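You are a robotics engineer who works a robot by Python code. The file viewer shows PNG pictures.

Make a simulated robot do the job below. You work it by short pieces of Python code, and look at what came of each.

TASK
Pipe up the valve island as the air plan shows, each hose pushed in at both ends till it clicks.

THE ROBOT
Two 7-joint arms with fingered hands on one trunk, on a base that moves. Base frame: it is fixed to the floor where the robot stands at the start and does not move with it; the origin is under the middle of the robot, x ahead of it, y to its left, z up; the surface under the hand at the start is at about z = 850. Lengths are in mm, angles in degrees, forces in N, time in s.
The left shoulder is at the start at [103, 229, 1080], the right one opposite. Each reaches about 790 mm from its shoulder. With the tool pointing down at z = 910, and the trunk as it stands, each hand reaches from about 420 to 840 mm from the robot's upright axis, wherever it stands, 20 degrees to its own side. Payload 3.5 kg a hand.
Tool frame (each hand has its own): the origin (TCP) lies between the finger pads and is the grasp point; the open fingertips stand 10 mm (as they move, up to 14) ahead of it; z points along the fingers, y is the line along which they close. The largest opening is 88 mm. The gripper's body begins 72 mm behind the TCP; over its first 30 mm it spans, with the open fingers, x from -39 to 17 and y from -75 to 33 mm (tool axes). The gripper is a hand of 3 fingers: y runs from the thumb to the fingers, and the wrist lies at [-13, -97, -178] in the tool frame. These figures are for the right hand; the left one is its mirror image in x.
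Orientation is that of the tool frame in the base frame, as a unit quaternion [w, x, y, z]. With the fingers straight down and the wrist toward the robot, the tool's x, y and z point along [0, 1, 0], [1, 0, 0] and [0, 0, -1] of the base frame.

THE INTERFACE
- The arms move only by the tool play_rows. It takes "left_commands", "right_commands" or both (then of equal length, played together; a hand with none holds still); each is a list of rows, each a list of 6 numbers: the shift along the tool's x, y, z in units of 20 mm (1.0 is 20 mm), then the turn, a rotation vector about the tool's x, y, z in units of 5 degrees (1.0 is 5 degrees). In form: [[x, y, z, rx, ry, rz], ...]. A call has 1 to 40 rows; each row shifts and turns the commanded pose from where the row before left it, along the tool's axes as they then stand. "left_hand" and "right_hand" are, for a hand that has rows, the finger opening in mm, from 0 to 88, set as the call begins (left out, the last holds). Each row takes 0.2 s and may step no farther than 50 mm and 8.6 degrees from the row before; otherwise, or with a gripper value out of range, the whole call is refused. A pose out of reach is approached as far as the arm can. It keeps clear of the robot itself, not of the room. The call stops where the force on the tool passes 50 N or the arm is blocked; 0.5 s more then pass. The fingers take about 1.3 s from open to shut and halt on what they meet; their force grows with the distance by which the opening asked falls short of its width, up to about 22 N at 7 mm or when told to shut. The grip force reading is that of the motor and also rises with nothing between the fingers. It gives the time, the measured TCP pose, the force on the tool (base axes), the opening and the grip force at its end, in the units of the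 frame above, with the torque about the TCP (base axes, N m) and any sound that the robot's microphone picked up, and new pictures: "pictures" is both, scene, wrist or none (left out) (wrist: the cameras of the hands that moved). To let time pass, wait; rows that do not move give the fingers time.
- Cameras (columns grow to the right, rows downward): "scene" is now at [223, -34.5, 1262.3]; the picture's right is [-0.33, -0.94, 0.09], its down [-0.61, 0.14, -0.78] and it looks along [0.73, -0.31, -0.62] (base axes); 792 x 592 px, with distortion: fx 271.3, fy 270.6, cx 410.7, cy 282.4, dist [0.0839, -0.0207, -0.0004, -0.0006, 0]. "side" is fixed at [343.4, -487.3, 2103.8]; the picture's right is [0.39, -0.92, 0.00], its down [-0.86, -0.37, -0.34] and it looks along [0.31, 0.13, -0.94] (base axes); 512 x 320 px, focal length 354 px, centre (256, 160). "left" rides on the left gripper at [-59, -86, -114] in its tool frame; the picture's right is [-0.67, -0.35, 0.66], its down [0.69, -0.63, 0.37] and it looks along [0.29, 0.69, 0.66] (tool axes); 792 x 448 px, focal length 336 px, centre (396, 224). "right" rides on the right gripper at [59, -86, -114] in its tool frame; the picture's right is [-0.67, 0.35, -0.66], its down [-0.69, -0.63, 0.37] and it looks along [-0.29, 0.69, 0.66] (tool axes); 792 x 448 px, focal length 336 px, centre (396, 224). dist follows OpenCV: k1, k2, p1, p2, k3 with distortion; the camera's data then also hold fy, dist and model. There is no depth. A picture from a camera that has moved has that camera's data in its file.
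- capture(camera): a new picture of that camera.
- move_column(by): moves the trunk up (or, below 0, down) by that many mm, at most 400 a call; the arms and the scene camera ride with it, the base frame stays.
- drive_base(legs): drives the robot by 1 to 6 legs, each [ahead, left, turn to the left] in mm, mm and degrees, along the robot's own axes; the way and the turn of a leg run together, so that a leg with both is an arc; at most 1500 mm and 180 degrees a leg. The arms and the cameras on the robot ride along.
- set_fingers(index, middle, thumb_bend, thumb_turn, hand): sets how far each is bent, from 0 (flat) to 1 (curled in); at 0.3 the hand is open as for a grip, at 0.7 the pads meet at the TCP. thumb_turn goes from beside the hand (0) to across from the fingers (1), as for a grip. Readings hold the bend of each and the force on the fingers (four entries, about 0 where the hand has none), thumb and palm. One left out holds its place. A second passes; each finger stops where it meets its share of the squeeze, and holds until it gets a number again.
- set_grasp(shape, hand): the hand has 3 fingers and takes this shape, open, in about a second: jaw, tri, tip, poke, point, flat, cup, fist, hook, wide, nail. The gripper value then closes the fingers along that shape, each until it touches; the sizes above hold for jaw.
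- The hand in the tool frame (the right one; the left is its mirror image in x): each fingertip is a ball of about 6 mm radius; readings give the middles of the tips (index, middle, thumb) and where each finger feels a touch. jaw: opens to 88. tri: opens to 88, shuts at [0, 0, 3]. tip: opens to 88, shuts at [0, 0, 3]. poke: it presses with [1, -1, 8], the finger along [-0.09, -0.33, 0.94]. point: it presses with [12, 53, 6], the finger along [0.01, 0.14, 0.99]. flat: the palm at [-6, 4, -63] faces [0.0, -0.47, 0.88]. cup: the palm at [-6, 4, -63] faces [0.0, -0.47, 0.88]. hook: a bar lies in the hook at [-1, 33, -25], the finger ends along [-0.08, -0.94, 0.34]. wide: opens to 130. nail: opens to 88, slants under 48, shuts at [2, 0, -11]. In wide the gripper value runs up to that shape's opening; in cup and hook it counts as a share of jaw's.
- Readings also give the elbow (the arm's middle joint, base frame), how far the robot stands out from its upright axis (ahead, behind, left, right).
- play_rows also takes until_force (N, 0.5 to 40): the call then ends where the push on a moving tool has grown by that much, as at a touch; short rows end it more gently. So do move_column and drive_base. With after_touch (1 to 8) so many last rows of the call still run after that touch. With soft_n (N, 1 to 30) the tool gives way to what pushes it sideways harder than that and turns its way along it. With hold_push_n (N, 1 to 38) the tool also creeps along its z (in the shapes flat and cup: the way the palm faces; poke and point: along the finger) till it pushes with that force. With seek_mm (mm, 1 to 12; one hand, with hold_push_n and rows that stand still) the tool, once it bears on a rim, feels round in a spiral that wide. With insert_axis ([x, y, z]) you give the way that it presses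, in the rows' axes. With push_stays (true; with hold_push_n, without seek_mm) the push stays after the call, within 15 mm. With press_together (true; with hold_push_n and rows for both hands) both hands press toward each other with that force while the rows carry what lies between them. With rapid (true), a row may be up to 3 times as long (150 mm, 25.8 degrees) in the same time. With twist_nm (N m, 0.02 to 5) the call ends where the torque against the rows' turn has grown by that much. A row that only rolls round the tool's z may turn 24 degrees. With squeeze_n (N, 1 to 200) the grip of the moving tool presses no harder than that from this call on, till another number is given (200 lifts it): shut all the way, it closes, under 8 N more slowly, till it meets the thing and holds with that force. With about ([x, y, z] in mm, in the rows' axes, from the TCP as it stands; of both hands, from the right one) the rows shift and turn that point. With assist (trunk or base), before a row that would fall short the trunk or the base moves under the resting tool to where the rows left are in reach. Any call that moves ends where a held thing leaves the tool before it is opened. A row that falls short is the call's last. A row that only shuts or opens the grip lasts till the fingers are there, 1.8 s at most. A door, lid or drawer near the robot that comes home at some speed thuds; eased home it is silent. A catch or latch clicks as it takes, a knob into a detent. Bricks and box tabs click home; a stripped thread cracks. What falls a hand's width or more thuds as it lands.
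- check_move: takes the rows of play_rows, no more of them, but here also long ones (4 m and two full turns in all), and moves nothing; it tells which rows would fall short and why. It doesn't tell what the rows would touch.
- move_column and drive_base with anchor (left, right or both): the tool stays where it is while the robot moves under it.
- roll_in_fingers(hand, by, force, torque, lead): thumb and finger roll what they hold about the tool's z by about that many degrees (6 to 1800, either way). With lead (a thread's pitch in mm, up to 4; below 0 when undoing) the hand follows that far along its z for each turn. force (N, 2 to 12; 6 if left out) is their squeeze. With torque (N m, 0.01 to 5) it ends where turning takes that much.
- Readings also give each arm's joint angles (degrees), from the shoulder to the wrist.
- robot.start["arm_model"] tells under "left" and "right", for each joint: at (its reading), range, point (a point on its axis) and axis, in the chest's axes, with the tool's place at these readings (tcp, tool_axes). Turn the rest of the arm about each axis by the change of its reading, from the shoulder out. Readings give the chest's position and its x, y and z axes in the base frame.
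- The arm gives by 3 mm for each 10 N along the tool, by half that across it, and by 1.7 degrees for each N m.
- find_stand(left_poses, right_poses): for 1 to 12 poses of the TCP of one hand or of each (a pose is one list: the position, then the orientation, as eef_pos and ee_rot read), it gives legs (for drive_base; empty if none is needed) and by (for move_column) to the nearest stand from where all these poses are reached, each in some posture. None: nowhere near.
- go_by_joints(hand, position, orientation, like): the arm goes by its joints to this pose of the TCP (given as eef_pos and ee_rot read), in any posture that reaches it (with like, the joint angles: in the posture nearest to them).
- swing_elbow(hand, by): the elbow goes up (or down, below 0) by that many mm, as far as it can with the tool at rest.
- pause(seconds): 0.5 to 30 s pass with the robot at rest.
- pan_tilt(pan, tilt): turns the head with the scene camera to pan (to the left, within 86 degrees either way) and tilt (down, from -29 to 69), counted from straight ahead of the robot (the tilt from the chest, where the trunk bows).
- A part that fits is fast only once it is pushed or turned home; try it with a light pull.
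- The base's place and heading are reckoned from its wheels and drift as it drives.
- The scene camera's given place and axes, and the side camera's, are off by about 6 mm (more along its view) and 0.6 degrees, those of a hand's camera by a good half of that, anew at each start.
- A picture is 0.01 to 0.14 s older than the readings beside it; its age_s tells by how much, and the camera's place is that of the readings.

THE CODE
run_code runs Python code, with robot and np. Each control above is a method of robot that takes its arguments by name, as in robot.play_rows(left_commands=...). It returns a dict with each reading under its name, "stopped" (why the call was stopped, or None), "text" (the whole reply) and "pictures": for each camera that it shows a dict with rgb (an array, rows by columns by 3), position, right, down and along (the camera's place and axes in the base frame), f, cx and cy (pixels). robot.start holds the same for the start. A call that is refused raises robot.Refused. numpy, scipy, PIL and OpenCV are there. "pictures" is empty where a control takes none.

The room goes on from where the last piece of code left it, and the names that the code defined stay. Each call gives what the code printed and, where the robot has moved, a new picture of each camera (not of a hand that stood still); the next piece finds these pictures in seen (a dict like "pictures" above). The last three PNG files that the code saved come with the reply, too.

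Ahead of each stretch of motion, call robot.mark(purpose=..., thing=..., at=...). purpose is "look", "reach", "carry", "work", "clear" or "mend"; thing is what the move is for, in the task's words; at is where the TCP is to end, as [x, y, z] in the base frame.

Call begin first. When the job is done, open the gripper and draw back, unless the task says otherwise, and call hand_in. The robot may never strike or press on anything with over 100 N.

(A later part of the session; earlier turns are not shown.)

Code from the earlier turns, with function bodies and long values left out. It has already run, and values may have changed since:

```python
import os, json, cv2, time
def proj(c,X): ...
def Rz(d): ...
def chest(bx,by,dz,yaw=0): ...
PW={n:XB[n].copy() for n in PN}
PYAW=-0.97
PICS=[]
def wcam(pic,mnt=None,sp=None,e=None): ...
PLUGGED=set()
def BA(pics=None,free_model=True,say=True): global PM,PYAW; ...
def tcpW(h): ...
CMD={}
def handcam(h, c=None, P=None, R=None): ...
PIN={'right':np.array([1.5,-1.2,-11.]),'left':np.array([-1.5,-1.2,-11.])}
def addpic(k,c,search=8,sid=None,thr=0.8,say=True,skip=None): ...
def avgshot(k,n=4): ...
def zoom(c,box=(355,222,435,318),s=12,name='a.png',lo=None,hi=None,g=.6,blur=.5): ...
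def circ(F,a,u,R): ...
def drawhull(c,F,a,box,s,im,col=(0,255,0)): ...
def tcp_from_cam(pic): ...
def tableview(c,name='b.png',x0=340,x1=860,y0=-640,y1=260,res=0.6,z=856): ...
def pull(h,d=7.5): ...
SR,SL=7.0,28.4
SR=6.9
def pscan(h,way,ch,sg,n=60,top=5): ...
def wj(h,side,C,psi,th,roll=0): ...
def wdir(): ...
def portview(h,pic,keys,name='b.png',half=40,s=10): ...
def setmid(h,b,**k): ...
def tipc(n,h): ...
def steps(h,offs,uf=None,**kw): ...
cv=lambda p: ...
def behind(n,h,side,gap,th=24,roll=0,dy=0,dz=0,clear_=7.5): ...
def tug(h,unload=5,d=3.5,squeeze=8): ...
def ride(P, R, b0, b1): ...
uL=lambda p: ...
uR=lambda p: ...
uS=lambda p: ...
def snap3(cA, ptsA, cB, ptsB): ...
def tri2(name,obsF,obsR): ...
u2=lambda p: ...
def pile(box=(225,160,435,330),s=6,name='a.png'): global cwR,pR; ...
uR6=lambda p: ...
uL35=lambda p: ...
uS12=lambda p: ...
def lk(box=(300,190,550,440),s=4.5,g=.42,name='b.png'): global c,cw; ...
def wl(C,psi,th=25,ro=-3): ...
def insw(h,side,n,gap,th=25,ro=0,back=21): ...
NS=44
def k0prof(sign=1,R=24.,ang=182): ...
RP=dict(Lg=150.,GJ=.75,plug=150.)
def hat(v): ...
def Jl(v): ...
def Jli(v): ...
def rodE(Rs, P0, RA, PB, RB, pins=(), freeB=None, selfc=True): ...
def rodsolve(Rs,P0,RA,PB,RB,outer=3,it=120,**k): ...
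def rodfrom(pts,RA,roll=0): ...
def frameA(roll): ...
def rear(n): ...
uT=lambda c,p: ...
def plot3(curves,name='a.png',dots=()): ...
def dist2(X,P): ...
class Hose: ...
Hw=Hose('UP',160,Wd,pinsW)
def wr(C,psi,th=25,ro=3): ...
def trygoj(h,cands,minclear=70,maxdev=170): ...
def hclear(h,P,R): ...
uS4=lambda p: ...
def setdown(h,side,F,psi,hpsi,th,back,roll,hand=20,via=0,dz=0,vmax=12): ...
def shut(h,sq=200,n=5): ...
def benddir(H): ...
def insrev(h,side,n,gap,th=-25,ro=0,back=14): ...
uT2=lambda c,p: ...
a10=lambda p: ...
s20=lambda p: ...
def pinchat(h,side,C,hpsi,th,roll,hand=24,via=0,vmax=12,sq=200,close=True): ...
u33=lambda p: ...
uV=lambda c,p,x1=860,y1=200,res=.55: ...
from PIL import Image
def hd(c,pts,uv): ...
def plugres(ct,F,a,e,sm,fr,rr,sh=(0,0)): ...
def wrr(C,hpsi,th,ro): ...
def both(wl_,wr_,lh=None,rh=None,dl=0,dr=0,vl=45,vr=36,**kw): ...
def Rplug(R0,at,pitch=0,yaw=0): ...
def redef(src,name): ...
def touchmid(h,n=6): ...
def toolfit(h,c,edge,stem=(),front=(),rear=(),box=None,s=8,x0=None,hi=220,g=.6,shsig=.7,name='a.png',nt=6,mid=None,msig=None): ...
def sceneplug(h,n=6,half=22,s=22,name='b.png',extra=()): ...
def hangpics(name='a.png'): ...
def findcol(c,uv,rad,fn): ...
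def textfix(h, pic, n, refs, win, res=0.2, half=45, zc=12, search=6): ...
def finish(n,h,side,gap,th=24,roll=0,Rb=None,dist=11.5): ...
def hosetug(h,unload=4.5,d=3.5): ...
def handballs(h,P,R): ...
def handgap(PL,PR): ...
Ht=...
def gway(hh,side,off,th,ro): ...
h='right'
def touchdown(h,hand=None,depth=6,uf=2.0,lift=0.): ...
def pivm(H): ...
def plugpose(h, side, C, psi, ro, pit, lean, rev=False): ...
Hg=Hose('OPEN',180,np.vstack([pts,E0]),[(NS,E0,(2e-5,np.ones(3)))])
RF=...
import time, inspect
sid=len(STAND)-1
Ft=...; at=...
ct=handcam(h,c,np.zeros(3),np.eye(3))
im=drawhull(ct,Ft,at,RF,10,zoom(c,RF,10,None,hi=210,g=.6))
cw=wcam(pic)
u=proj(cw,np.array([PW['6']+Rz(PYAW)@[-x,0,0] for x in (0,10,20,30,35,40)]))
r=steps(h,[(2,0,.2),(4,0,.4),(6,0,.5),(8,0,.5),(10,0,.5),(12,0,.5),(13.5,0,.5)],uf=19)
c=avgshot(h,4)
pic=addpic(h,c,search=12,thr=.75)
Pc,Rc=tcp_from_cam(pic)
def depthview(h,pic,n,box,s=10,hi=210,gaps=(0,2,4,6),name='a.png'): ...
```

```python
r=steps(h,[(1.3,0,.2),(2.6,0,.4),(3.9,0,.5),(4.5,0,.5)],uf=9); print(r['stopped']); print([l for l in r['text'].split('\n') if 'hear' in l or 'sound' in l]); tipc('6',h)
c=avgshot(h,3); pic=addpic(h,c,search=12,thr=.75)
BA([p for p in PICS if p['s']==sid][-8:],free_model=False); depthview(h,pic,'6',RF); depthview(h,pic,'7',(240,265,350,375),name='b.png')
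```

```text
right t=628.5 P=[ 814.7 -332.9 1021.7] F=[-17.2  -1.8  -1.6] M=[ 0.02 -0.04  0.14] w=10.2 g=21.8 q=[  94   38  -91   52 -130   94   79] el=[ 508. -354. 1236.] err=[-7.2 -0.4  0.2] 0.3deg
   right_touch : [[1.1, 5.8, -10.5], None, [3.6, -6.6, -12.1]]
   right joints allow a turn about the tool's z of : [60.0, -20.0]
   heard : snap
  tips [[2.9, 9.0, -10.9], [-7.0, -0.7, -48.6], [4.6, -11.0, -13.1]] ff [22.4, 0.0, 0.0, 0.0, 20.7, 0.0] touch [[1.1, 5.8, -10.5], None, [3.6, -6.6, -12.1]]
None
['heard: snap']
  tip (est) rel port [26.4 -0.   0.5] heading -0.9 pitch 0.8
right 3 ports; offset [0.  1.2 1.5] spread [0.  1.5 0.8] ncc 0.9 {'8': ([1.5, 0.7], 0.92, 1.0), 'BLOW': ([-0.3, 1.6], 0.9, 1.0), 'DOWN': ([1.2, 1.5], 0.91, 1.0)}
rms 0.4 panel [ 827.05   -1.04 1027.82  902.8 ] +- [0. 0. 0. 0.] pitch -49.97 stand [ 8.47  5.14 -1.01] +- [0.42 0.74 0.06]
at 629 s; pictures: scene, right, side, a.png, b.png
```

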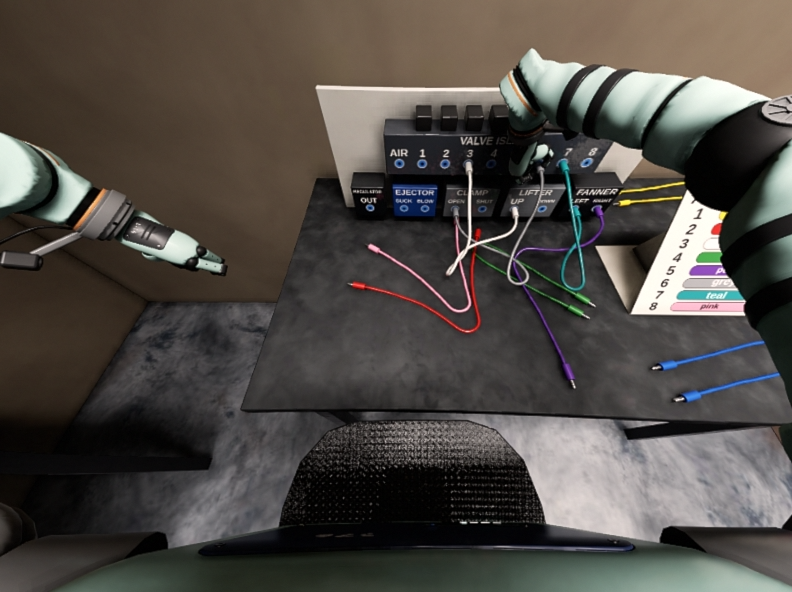

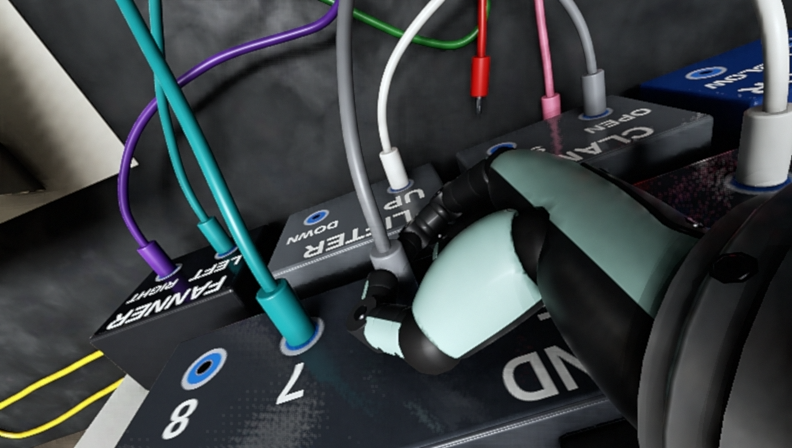

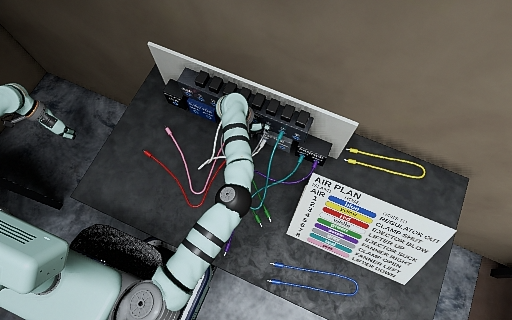

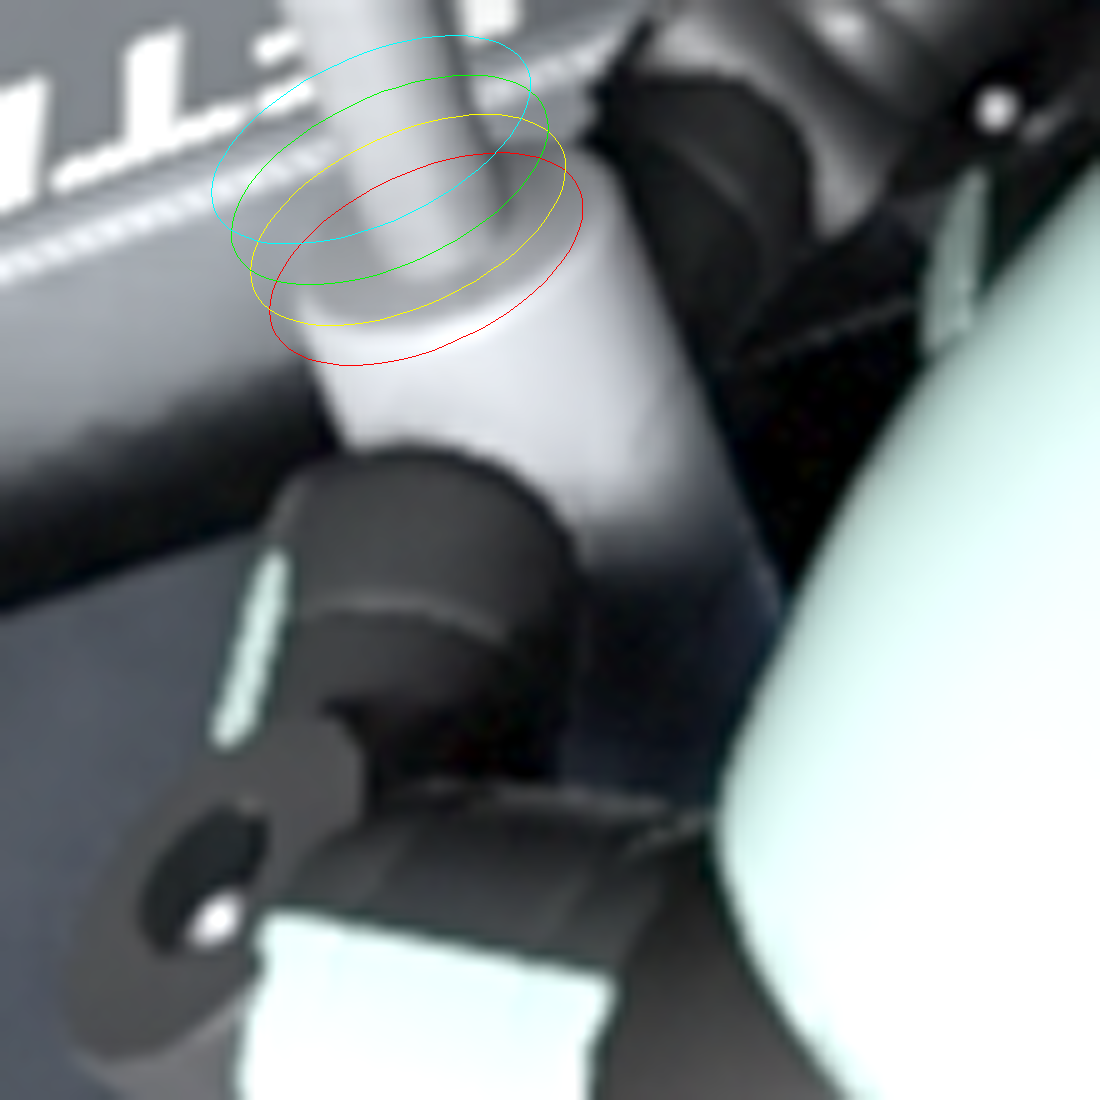

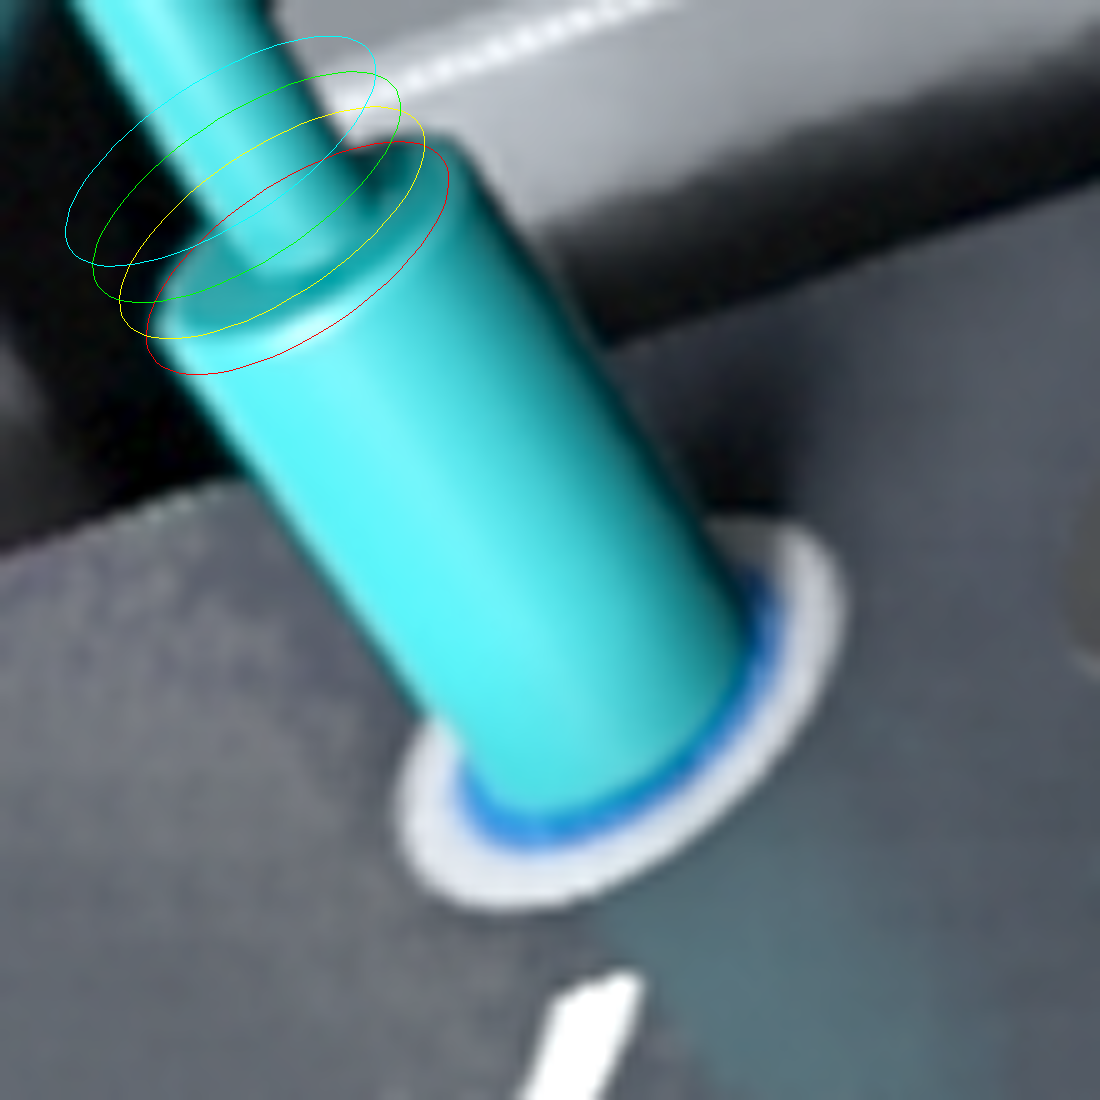

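```python
r=pull(h,14)
c=avgshot(h,3); pic=addpic(h,c,search=12,thr=.75)
BA([p for p in PICS if p['s']==sid][-8:],free_model=False); depthview(h,pic,'6',RF)
```

```text
right t=629.4 P=[ 811.6 -333.8 1021.4] F=[ 7.8 -1.8  1.8] M=[ 0.07  0.   -0.11] w=8.5 g=21.8 q=[  94   41  -91   58 -131   94   82] el=[ 506. -371. 1245.] err=[ 3.7 -1.5 -0.1] 0.0deg
   right_touch : [[1.4, 6.4, -10.5], None, [1.0, -6.9, -10.6]]
   right joints allow a turn about the tool's z of : [60.0, -30.0]
  tips [[2.9, 9.0, -10.9], [-7.0, -0.7, -48.6], [1.8, -11.0, -12.2]] ff [17.0, 0.0, 0.0, 0.0, 19.5, 0.0] touch [[1.4, 6.4, -10.5], None, [1.0, -6.9, -10.6]]
right 3 ports; offset [-0.  -0.3 -3.9] spread [0.1 3.6 1.4] ncc 0.87 {'8': ([-0.7, -2.5], 0.88, 1.0), 'BLOW': ([3.3, -3.9], 0.89, 1.0), 'DOWN': ([-0.3, -4.2], 0.87, 1.0)}
rms 0.39 panel [ 827.05   -1.04 1027.82  902.8 ] +- [0. 0. 0. 0.] pitch -49.97 stand [ 8.59  5.03 -1.01] +- [0.42 0.73 0.06]
at 629 s; pictures: scene, right, left, side, a.png
```

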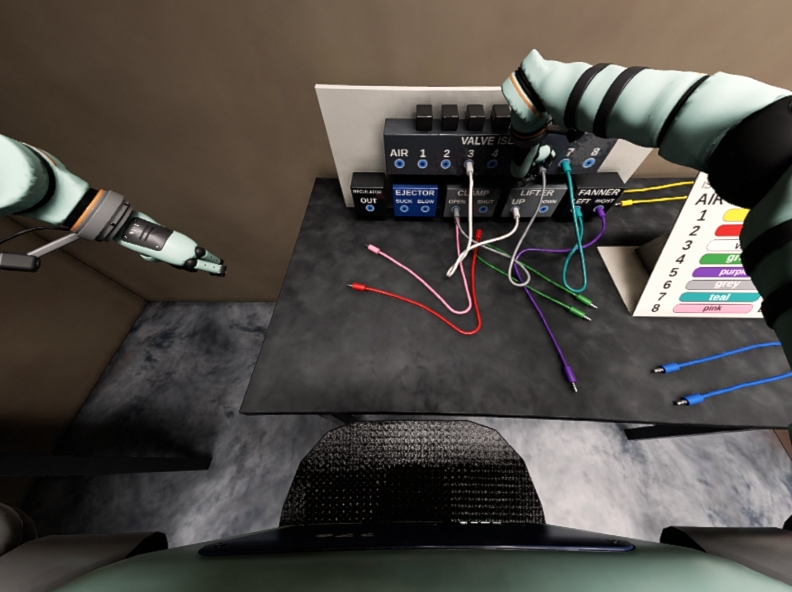

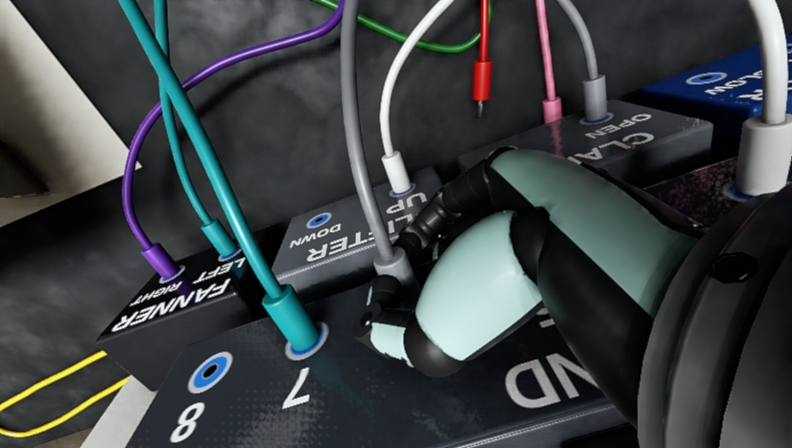

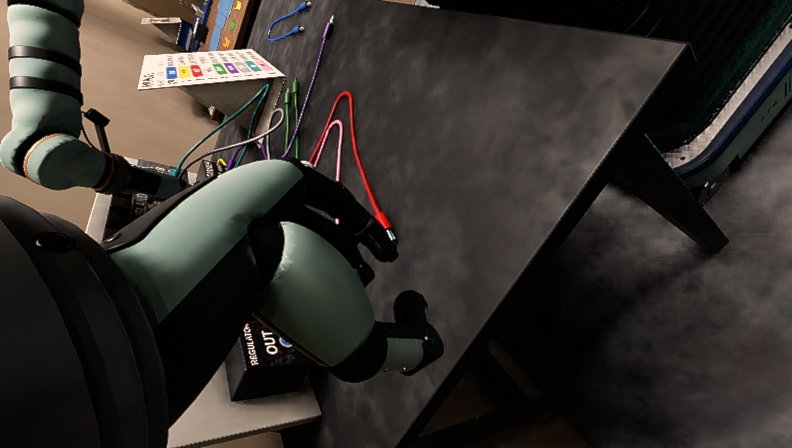

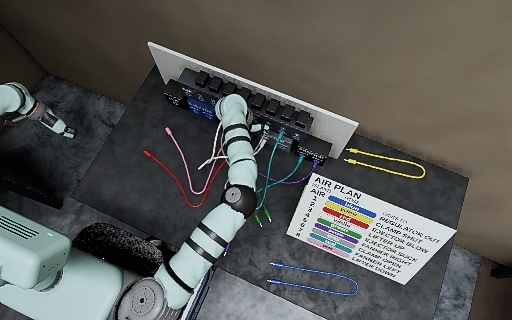

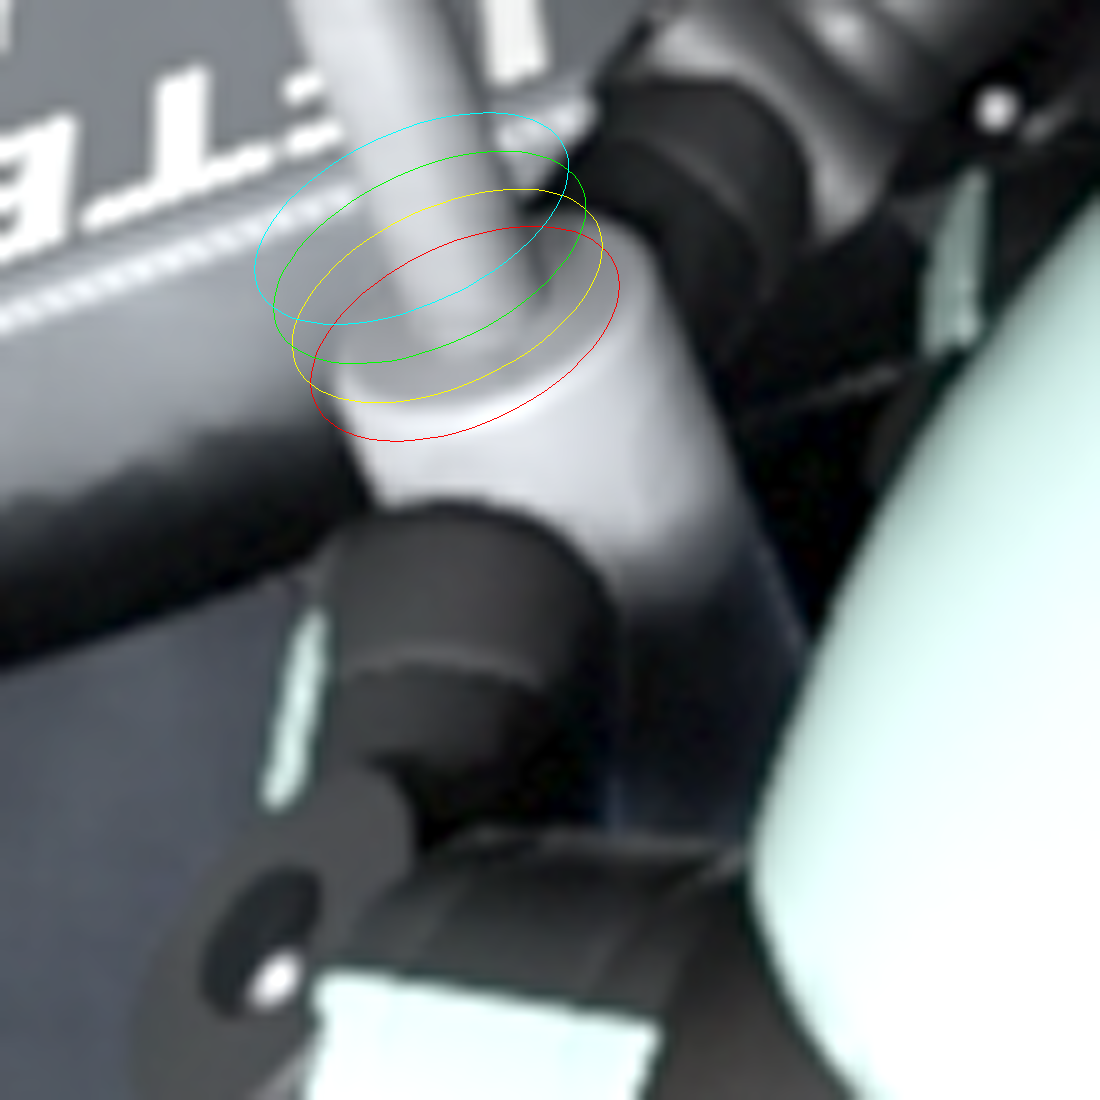

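```python
PLUGGED.add('6')
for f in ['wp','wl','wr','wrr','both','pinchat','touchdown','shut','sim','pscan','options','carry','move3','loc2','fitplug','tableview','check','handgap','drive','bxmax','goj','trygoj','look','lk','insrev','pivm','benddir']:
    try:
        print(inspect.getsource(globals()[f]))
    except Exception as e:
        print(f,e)
print(PIN)
```

```text
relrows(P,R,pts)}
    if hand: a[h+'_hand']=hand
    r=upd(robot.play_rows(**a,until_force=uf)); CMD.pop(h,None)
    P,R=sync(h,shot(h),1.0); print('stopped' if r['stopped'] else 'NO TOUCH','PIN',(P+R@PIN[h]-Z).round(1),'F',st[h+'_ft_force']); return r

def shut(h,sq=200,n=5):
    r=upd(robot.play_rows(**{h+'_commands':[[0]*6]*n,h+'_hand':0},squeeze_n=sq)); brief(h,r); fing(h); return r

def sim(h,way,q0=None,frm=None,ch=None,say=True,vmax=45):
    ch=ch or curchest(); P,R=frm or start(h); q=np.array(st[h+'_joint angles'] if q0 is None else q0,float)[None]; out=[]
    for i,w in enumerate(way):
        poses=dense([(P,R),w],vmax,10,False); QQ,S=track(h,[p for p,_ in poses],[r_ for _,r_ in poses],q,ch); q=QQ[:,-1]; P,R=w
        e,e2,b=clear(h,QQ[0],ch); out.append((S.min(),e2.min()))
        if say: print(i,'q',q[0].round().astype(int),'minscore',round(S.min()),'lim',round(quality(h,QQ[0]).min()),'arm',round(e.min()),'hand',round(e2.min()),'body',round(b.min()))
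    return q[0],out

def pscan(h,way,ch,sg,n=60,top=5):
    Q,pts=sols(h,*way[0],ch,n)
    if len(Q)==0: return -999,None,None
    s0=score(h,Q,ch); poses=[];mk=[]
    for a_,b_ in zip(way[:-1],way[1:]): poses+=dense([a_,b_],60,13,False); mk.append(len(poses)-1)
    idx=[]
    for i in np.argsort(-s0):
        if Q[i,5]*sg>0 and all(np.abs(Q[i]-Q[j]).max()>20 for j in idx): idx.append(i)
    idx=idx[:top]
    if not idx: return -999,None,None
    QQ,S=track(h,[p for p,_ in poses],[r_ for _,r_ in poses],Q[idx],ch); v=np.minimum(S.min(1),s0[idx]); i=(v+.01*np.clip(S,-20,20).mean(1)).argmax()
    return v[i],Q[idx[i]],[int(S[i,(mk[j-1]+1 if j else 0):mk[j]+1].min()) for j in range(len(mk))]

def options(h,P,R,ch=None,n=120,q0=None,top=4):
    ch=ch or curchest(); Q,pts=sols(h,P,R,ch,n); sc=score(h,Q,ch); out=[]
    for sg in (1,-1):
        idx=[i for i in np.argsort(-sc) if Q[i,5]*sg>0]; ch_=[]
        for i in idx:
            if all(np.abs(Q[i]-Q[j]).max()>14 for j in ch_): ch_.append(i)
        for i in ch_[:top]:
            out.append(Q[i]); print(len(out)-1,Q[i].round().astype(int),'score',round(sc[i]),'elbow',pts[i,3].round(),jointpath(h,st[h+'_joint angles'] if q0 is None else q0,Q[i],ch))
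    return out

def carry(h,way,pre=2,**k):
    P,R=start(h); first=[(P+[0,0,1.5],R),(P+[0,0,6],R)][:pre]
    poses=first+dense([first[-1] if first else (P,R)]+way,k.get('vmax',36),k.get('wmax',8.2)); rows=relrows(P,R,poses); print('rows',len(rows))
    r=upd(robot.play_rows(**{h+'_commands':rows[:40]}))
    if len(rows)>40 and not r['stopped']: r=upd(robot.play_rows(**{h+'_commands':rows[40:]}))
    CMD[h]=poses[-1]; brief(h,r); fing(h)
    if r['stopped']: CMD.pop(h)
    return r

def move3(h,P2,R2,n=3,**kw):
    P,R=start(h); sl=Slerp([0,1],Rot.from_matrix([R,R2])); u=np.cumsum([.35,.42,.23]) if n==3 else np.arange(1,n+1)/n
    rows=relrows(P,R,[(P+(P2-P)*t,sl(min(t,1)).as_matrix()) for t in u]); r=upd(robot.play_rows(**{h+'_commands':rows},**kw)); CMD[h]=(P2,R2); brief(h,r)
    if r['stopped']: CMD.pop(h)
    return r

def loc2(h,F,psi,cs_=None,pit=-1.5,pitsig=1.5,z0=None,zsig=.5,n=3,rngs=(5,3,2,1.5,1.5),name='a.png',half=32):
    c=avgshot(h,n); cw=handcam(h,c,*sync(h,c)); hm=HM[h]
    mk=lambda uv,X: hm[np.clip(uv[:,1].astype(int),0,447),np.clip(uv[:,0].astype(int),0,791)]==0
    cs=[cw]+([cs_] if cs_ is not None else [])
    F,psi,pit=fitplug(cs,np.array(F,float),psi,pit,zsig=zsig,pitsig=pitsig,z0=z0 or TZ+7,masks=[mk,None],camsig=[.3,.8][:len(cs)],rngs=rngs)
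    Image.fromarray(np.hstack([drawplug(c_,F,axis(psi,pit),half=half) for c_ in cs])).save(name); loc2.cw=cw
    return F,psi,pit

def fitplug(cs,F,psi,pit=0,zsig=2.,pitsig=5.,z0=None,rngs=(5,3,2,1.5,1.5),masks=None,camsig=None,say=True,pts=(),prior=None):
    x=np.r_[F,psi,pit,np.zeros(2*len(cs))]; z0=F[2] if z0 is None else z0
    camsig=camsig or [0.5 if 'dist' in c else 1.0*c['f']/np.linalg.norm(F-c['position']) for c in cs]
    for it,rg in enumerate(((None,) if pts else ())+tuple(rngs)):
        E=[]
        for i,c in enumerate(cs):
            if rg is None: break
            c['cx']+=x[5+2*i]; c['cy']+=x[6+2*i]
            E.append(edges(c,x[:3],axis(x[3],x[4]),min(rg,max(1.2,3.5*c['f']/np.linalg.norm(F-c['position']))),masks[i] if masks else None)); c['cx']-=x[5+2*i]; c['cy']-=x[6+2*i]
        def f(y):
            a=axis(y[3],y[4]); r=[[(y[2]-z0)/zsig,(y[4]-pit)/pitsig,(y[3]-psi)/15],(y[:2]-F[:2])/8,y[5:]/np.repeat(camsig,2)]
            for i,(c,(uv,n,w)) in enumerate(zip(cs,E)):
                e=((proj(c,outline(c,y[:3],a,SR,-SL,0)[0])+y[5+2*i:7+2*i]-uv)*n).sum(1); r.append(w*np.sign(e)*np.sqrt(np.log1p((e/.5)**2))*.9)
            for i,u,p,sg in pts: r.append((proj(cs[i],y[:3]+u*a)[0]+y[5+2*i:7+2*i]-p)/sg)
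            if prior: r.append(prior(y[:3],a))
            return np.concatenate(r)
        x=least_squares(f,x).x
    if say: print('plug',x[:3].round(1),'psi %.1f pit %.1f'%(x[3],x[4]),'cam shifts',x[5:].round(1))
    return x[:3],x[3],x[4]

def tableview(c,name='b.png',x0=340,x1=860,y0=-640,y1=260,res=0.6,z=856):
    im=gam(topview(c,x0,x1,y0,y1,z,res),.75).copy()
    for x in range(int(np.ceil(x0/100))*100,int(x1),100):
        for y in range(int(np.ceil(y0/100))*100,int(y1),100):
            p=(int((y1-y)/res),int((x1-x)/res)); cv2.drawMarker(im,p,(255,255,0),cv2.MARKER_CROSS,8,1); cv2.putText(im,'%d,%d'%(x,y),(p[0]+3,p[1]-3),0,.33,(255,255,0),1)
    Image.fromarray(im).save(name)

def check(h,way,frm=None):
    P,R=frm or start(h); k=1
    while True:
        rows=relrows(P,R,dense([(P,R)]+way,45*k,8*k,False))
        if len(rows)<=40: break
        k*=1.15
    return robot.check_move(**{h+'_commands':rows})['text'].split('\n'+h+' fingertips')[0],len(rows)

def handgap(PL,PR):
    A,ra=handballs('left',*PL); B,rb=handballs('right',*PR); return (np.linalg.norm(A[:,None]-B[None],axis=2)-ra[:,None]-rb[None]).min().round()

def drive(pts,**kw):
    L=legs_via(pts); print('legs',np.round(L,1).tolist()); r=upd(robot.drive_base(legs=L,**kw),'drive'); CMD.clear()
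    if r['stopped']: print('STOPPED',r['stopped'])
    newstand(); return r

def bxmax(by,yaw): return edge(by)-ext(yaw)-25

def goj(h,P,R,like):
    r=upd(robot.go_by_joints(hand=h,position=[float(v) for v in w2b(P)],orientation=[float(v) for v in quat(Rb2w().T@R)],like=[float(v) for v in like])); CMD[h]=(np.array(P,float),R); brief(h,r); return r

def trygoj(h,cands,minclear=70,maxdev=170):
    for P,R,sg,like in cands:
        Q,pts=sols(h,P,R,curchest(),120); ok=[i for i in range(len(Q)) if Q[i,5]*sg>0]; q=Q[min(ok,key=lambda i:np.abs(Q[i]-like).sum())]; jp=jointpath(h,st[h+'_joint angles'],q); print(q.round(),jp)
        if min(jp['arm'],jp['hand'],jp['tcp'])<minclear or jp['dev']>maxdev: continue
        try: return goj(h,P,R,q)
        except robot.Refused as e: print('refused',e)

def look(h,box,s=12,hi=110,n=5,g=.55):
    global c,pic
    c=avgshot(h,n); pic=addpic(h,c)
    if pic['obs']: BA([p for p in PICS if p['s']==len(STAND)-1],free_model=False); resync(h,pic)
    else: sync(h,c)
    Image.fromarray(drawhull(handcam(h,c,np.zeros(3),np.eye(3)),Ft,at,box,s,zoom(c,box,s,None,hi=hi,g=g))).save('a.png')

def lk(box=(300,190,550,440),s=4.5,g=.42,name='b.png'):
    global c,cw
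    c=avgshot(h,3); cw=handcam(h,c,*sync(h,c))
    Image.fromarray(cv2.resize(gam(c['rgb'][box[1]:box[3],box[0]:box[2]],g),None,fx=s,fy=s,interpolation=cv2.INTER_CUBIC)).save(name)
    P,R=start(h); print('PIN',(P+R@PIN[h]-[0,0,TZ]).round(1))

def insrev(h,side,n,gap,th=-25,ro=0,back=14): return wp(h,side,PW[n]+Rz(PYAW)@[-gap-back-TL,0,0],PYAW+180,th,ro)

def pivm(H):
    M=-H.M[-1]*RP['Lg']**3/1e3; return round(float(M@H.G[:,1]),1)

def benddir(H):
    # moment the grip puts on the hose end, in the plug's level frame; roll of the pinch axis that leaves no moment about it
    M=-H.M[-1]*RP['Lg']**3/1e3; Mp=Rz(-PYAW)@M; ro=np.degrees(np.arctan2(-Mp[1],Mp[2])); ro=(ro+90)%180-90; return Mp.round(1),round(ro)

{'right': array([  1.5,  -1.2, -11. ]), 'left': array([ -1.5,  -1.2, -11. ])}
at 629 s; pictures: none, as the robot has not moved
```

```python
cwS=wcam(addpic('scene',avgshot('scene',3),say=False))
tableview(cwS,'a.png',340,860,-620,260,2)
```

```text
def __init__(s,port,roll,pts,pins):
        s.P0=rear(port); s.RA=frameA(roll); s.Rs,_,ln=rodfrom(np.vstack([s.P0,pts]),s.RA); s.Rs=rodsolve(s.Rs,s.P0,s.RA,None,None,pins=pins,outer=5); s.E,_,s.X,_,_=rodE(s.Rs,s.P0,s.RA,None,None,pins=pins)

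at 629 s; pictures: a.png
```

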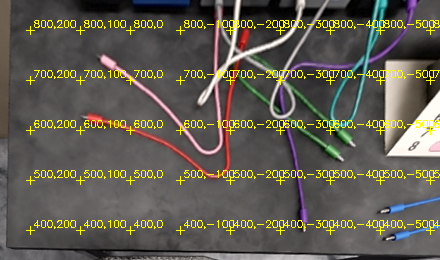

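```python
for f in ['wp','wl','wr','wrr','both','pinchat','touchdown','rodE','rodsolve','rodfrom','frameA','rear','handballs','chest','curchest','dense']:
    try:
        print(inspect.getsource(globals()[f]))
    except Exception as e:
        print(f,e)
print(RP,NS)
tableview(cwS,'a.png',340,860,-620,260,.55)
```

```text
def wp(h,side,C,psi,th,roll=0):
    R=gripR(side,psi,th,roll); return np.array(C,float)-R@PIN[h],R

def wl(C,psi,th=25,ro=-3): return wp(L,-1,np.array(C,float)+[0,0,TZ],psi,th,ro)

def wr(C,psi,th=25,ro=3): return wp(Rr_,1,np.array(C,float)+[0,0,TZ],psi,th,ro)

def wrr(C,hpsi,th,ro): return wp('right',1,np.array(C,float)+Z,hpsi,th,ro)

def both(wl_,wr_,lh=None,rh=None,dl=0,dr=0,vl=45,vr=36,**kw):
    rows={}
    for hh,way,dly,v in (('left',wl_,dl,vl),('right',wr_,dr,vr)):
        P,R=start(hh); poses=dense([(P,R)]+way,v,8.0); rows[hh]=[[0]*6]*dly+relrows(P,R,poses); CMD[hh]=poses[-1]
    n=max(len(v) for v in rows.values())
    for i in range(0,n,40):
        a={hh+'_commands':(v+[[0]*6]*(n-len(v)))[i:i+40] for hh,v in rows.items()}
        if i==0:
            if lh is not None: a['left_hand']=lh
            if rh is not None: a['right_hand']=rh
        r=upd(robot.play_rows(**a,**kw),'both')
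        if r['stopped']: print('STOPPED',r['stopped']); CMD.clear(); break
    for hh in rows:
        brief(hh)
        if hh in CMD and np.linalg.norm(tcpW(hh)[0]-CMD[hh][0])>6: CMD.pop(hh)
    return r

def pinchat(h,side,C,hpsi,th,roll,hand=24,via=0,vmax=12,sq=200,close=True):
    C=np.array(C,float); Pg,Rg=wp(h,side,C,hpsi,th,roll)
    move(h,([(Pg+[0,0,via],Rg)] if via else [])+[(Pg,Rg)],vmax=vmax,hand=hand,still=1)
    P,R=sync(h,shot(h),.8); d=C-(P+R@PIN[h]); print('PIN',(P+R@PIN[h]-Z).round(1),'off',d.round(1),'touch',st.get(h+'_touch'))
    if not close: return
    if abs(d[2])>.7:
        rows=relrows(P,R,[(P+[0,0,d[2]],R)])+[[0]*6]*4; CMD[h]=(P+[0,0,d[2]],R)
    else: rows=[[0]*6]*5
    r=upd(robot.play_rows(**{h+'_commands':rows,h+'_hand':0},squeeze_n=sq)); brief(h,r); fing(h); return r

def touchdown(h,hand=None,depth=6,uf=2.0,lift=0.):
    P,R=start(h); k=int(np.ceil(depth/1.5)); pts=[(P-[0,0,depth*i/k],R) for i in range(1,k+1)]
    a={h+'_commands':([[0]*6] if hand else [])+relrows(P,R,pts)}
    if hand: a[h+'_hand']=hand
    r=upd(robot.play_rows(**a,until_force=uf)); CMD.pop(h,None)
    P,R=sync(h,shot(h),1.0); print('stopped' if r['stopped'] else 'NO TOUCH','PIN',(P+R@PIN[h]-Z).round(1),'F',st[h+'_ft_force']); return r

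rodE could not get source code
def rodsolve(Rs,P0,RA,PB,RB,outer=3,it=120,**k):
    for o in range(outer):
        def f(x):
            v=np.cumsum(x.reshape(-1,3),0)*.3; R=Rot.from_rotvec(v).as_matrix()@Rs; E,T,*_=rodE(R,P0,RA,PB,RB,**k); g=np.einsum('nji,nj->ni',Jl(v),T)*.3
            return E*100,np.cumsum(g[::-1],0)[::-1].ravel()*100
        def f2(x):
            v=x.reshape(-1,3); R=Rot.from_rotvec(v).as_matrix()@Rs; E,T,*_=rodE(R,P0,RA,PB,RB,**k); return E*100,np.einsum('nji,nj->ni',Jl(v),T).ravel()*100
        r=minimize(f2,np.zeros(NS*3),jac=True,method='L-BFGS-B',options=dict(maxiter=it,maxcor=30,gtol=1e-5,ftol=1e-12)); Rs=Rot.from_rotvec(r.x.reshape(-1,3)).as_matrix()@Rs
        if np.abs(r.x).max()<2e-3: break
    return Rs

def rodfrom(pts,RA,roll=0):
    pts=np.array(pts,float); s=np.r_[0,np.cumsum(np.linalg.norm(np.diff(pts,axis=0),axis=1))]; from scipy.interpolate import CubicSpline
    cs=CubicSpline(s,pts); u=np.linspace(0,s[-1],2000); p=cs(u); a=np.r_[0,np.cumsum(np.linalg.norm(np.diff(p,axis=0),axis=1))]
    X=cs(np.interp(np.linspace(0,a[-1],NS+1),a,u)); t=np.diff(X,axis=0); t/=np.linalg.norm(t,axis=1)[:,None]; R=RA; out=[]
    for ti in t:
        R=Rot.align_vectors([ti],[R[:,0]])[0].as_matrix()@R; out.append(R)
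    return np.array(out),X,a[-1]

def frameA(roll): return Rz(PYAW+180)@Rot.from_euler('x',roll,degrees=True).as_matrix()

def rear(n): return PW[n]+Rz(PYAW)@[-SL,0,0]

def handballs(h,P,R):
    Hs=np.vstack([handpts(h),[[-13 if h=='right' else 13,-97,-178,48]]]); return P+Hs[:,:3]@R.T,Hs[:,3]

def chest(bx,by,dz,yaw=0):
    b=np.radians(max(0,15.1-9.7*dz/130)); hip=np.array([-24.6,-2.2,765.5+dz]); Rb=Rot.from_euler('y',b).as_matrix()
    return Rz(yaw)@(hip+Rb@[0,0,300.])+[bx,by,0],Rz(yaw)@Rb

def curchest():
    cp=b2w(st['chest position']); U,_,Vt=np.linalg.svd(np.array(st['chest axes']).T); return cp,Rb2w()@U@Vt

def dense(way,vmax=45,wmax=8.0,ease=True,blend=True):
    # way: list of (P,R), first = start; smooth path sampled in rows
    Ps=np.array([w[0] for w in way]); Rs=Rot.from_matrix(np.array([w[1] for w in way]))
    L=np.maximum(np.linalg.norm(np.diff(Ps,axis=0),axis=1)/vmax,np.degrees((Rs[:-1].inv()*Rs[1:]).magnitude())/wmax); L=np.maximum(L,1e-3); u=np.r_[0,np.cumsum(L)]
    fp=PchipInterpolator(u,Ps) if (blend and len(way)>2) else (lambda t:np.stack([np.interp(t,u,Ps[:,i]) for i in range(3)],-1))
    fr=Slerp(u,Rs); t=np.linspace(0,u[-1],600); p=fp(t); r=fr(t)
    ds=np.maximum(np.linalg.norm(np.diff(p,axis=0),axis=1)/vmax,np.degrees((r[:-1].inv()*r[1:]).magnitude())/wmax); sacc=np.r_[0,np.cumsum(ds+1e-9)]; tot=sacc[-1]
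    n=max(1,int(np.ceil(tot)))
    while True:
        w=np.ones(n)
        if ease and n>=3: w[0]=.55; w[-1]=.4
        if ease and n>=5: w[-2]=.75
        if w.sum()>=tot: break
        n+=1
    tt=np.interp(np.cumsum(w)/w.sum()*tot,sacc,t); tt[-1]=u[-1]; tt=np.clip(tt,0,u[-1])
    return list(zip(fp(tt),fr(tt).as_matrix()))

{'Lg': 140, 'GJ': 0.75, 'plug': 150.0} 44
at 629 s; pictures: a.png
```

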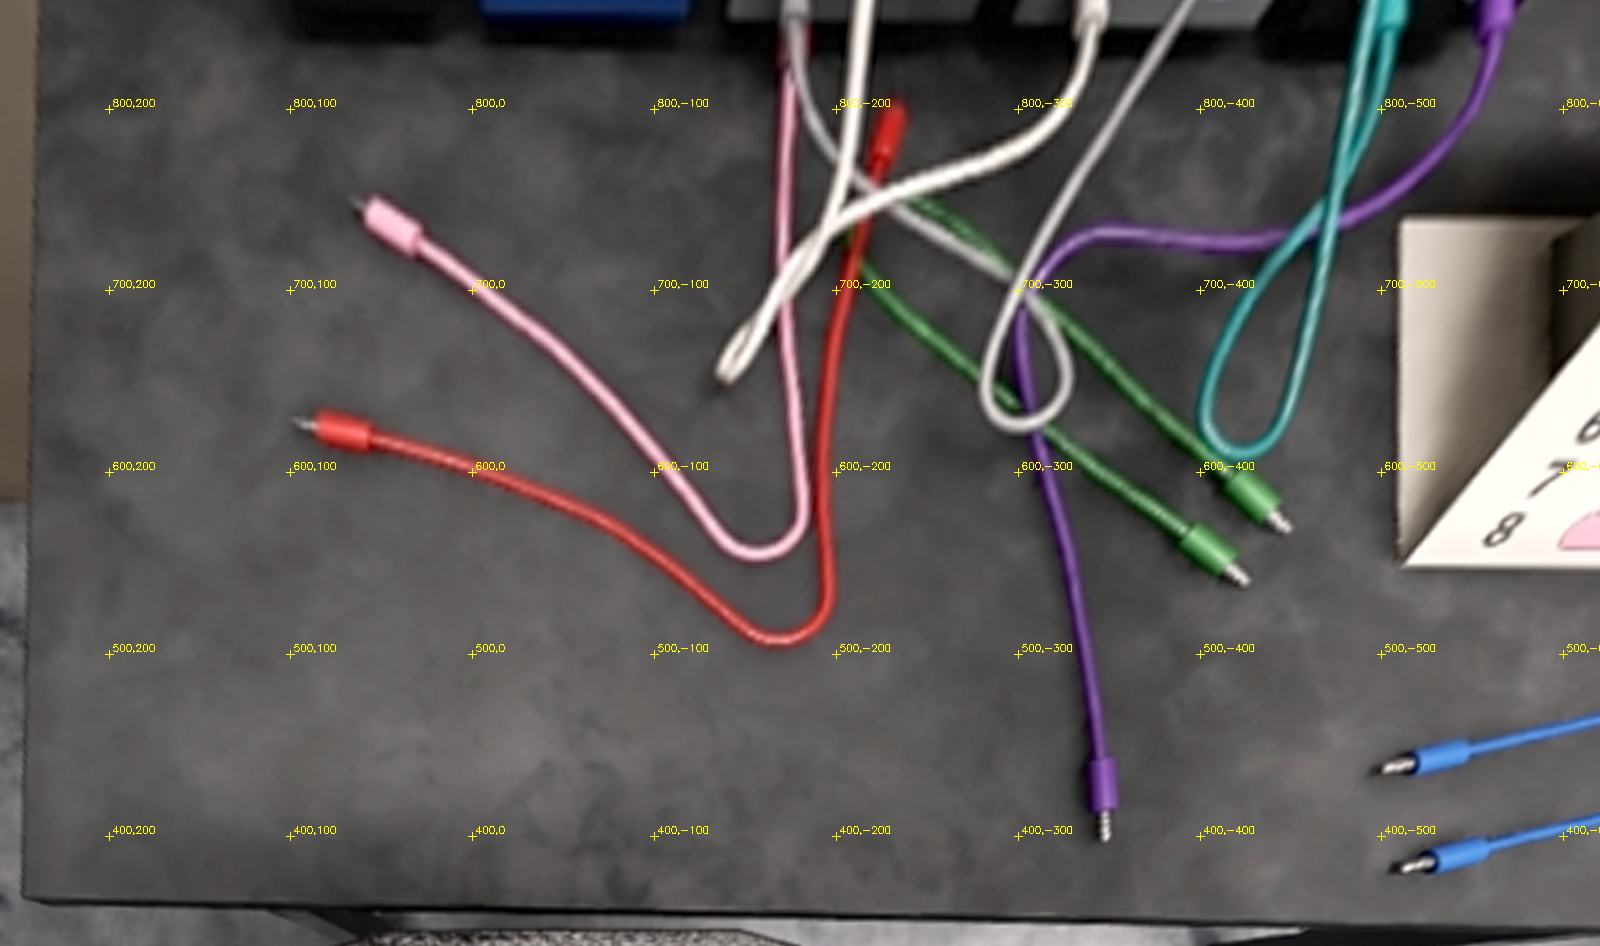

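```python
t0=time.time()
for by in (-49,-120,-200,-280):
    ch=chest(160,by,130,0); out=[]
    for ro in (0,10,20):
        way=[insw('left',-1,'BLOW',60,25,ro),insw('left',-1,'BLOW',-16,25,ro)]
        v,q,_=pscan('left',way,ch,-1); out.append((ro,round(v),None if q is None else q.round().astype(int).tolist()))
    print(by,'L BLOW',out)
    out=[]
    for ro in (-20,-35,-50):
        way=[insrev('right',1,'2',60,-18,ro),insrev('right',1,'2',-16,-18,ro)]
        v,q,_=pscan('right',way,ch,1); out.append((ro,round(v),None if q is None else q.round().astype(int).tolist()))
    print(by,'R 2 rev',out)
print(time.time()-t0)
P_,R_=insrev('right',1,'2',0,-18,-35); print(P_+R_@[-13,-97,-178]-P_)
P_,R_=insw('left',-1,'BLOW',0,25,10); print(P_+R_@[13,-97,-178]-P_)
```

```text
-49 L BLOW [(0, 13, [100, 25, -117, 71, 142, -11, -64]), (10, 7, [105, 20, -122, 69, 130, -18, -44]), (20, -103, [59, 1, -27, 64, 58, -94, -32])]
-49 R 2 rev [(-20, 18, [124, 25, -129, 77, -84, 72, -40]), (-35, 31, [117, 38, -116, 83, -91, 67, -36]), (-50, 40, [92, 48, -81, 88, -112, 77, -38])]
-120 L BLOW [(0, 27, [92, 39, -107, 79, 125, -17, -58]), (10, 26, [98, 34, -113, 78, 113, -23, -40]), (20, 22, [94, 32, -102, 76, 100, -42, -25])]
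-120 R 2 rev [(-20, -103, [118, 17, -115, 64, -96, 87, -43]), (-35, 19, [109, 29, -100, 74, -105, 81, -36]), (-50, 30, [102, 37, -94, 81, -102, 69, -31])]
-200 L BLOW [(0, 32, [71, 50, -76, 82, 110, -38, -54]), (10, 34, [81, 48, -90, 83, 103, -38, -42]), (20, 33, [82, 45, -88, 83, 95, -51, -31])]
-200 R 2 rev [(-20, -141, [101, 1, -75, 39, -149, 118, -63]), (-35, -117, [96, 12, -71, 57, -140, 106, -49]), (-50, 4, [104, 23, -91, 68, -103, 72, -30])]
-280 L BLOW [(0, 31, [59, 56, -60, 81, 115, -50, -64]), (10, 35, [85, 57, -101, 84, 123, -32, -65]), (20, 36, [87, 55, -100, 85, 106, -40, -47])]
-280 R 2 rev [(-20, -999, None), (-35, -999, None), (-50, -146, [126, -5, -143, 45, -23, 54, -51])]
3.2196457386016846
[-67.64 -14.11 191.02]
[-62.23  67.7  181.13]
at 629 s; pictures: none, as the robot has not moved
```

```python
for nm in ['H','Hw','Hc','H2','Hp','Hs','Ht','Hg']:
    Hh=globals()[nm]; print(nm,Hh.X[0].round(),Hh.X[22].round(),Hh.X[-1].round())
cL=avgshot('left',3); cwL=handcam('left',cL,*tcpW('left'))
cS=avgshot('scene',3)
def over(c,cw,curves,box,s,g=.6):
    im=zoom(c,box,s,None,hi=230,g=g).copy()
    for X,col in curves:
        for p in proj(cw,X): cv2.circle(im,tuple(((p+.5-box[:2])*s).astype(int).tolist()),2,col,-1)
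    return im
cur=[(Hw.X,(255,128,0)),(Ht.X,(255,0,0)),(Hg.X,(255,255,0))]
Image.fromarray(np.hstack([over(cS,cwS,cur,(420,140,640,340),4),over(cL,cwL,cur,(140,50,340,250),4)])).save('a.png')
```

```text
H [ 793. -517.  903.] [ 753. -309.  857.] [ 497. -332.  859.]
Hw [ 797. -315.  903.] [ 713. -144.  854.] [ 497. -165.  864.]
Hc [ 797. -315.  903.] [ 562. -366.  876.] [ 493. -591.  868.]
H2 [ 800. -165.  903.] [ 585. -263.  891.] [ 772. -324. 1027.]
Hp [ 793. -517.  903.] [ 821. -340.  857.] [ 671. -130.  856.]
Hs [ 797. -315.  903.] [ 559. -221.  892.] [ 769. -175. 1028.]
Ht [ 794. -463.  903.] [ 573. -362.  915.] [ 794. -375. 1027.]
Hg [ 800. -165.  903.] [ 598. -288.  898.] [ 797. -324. 1027.]
at 629 s; pictures: a.png
```

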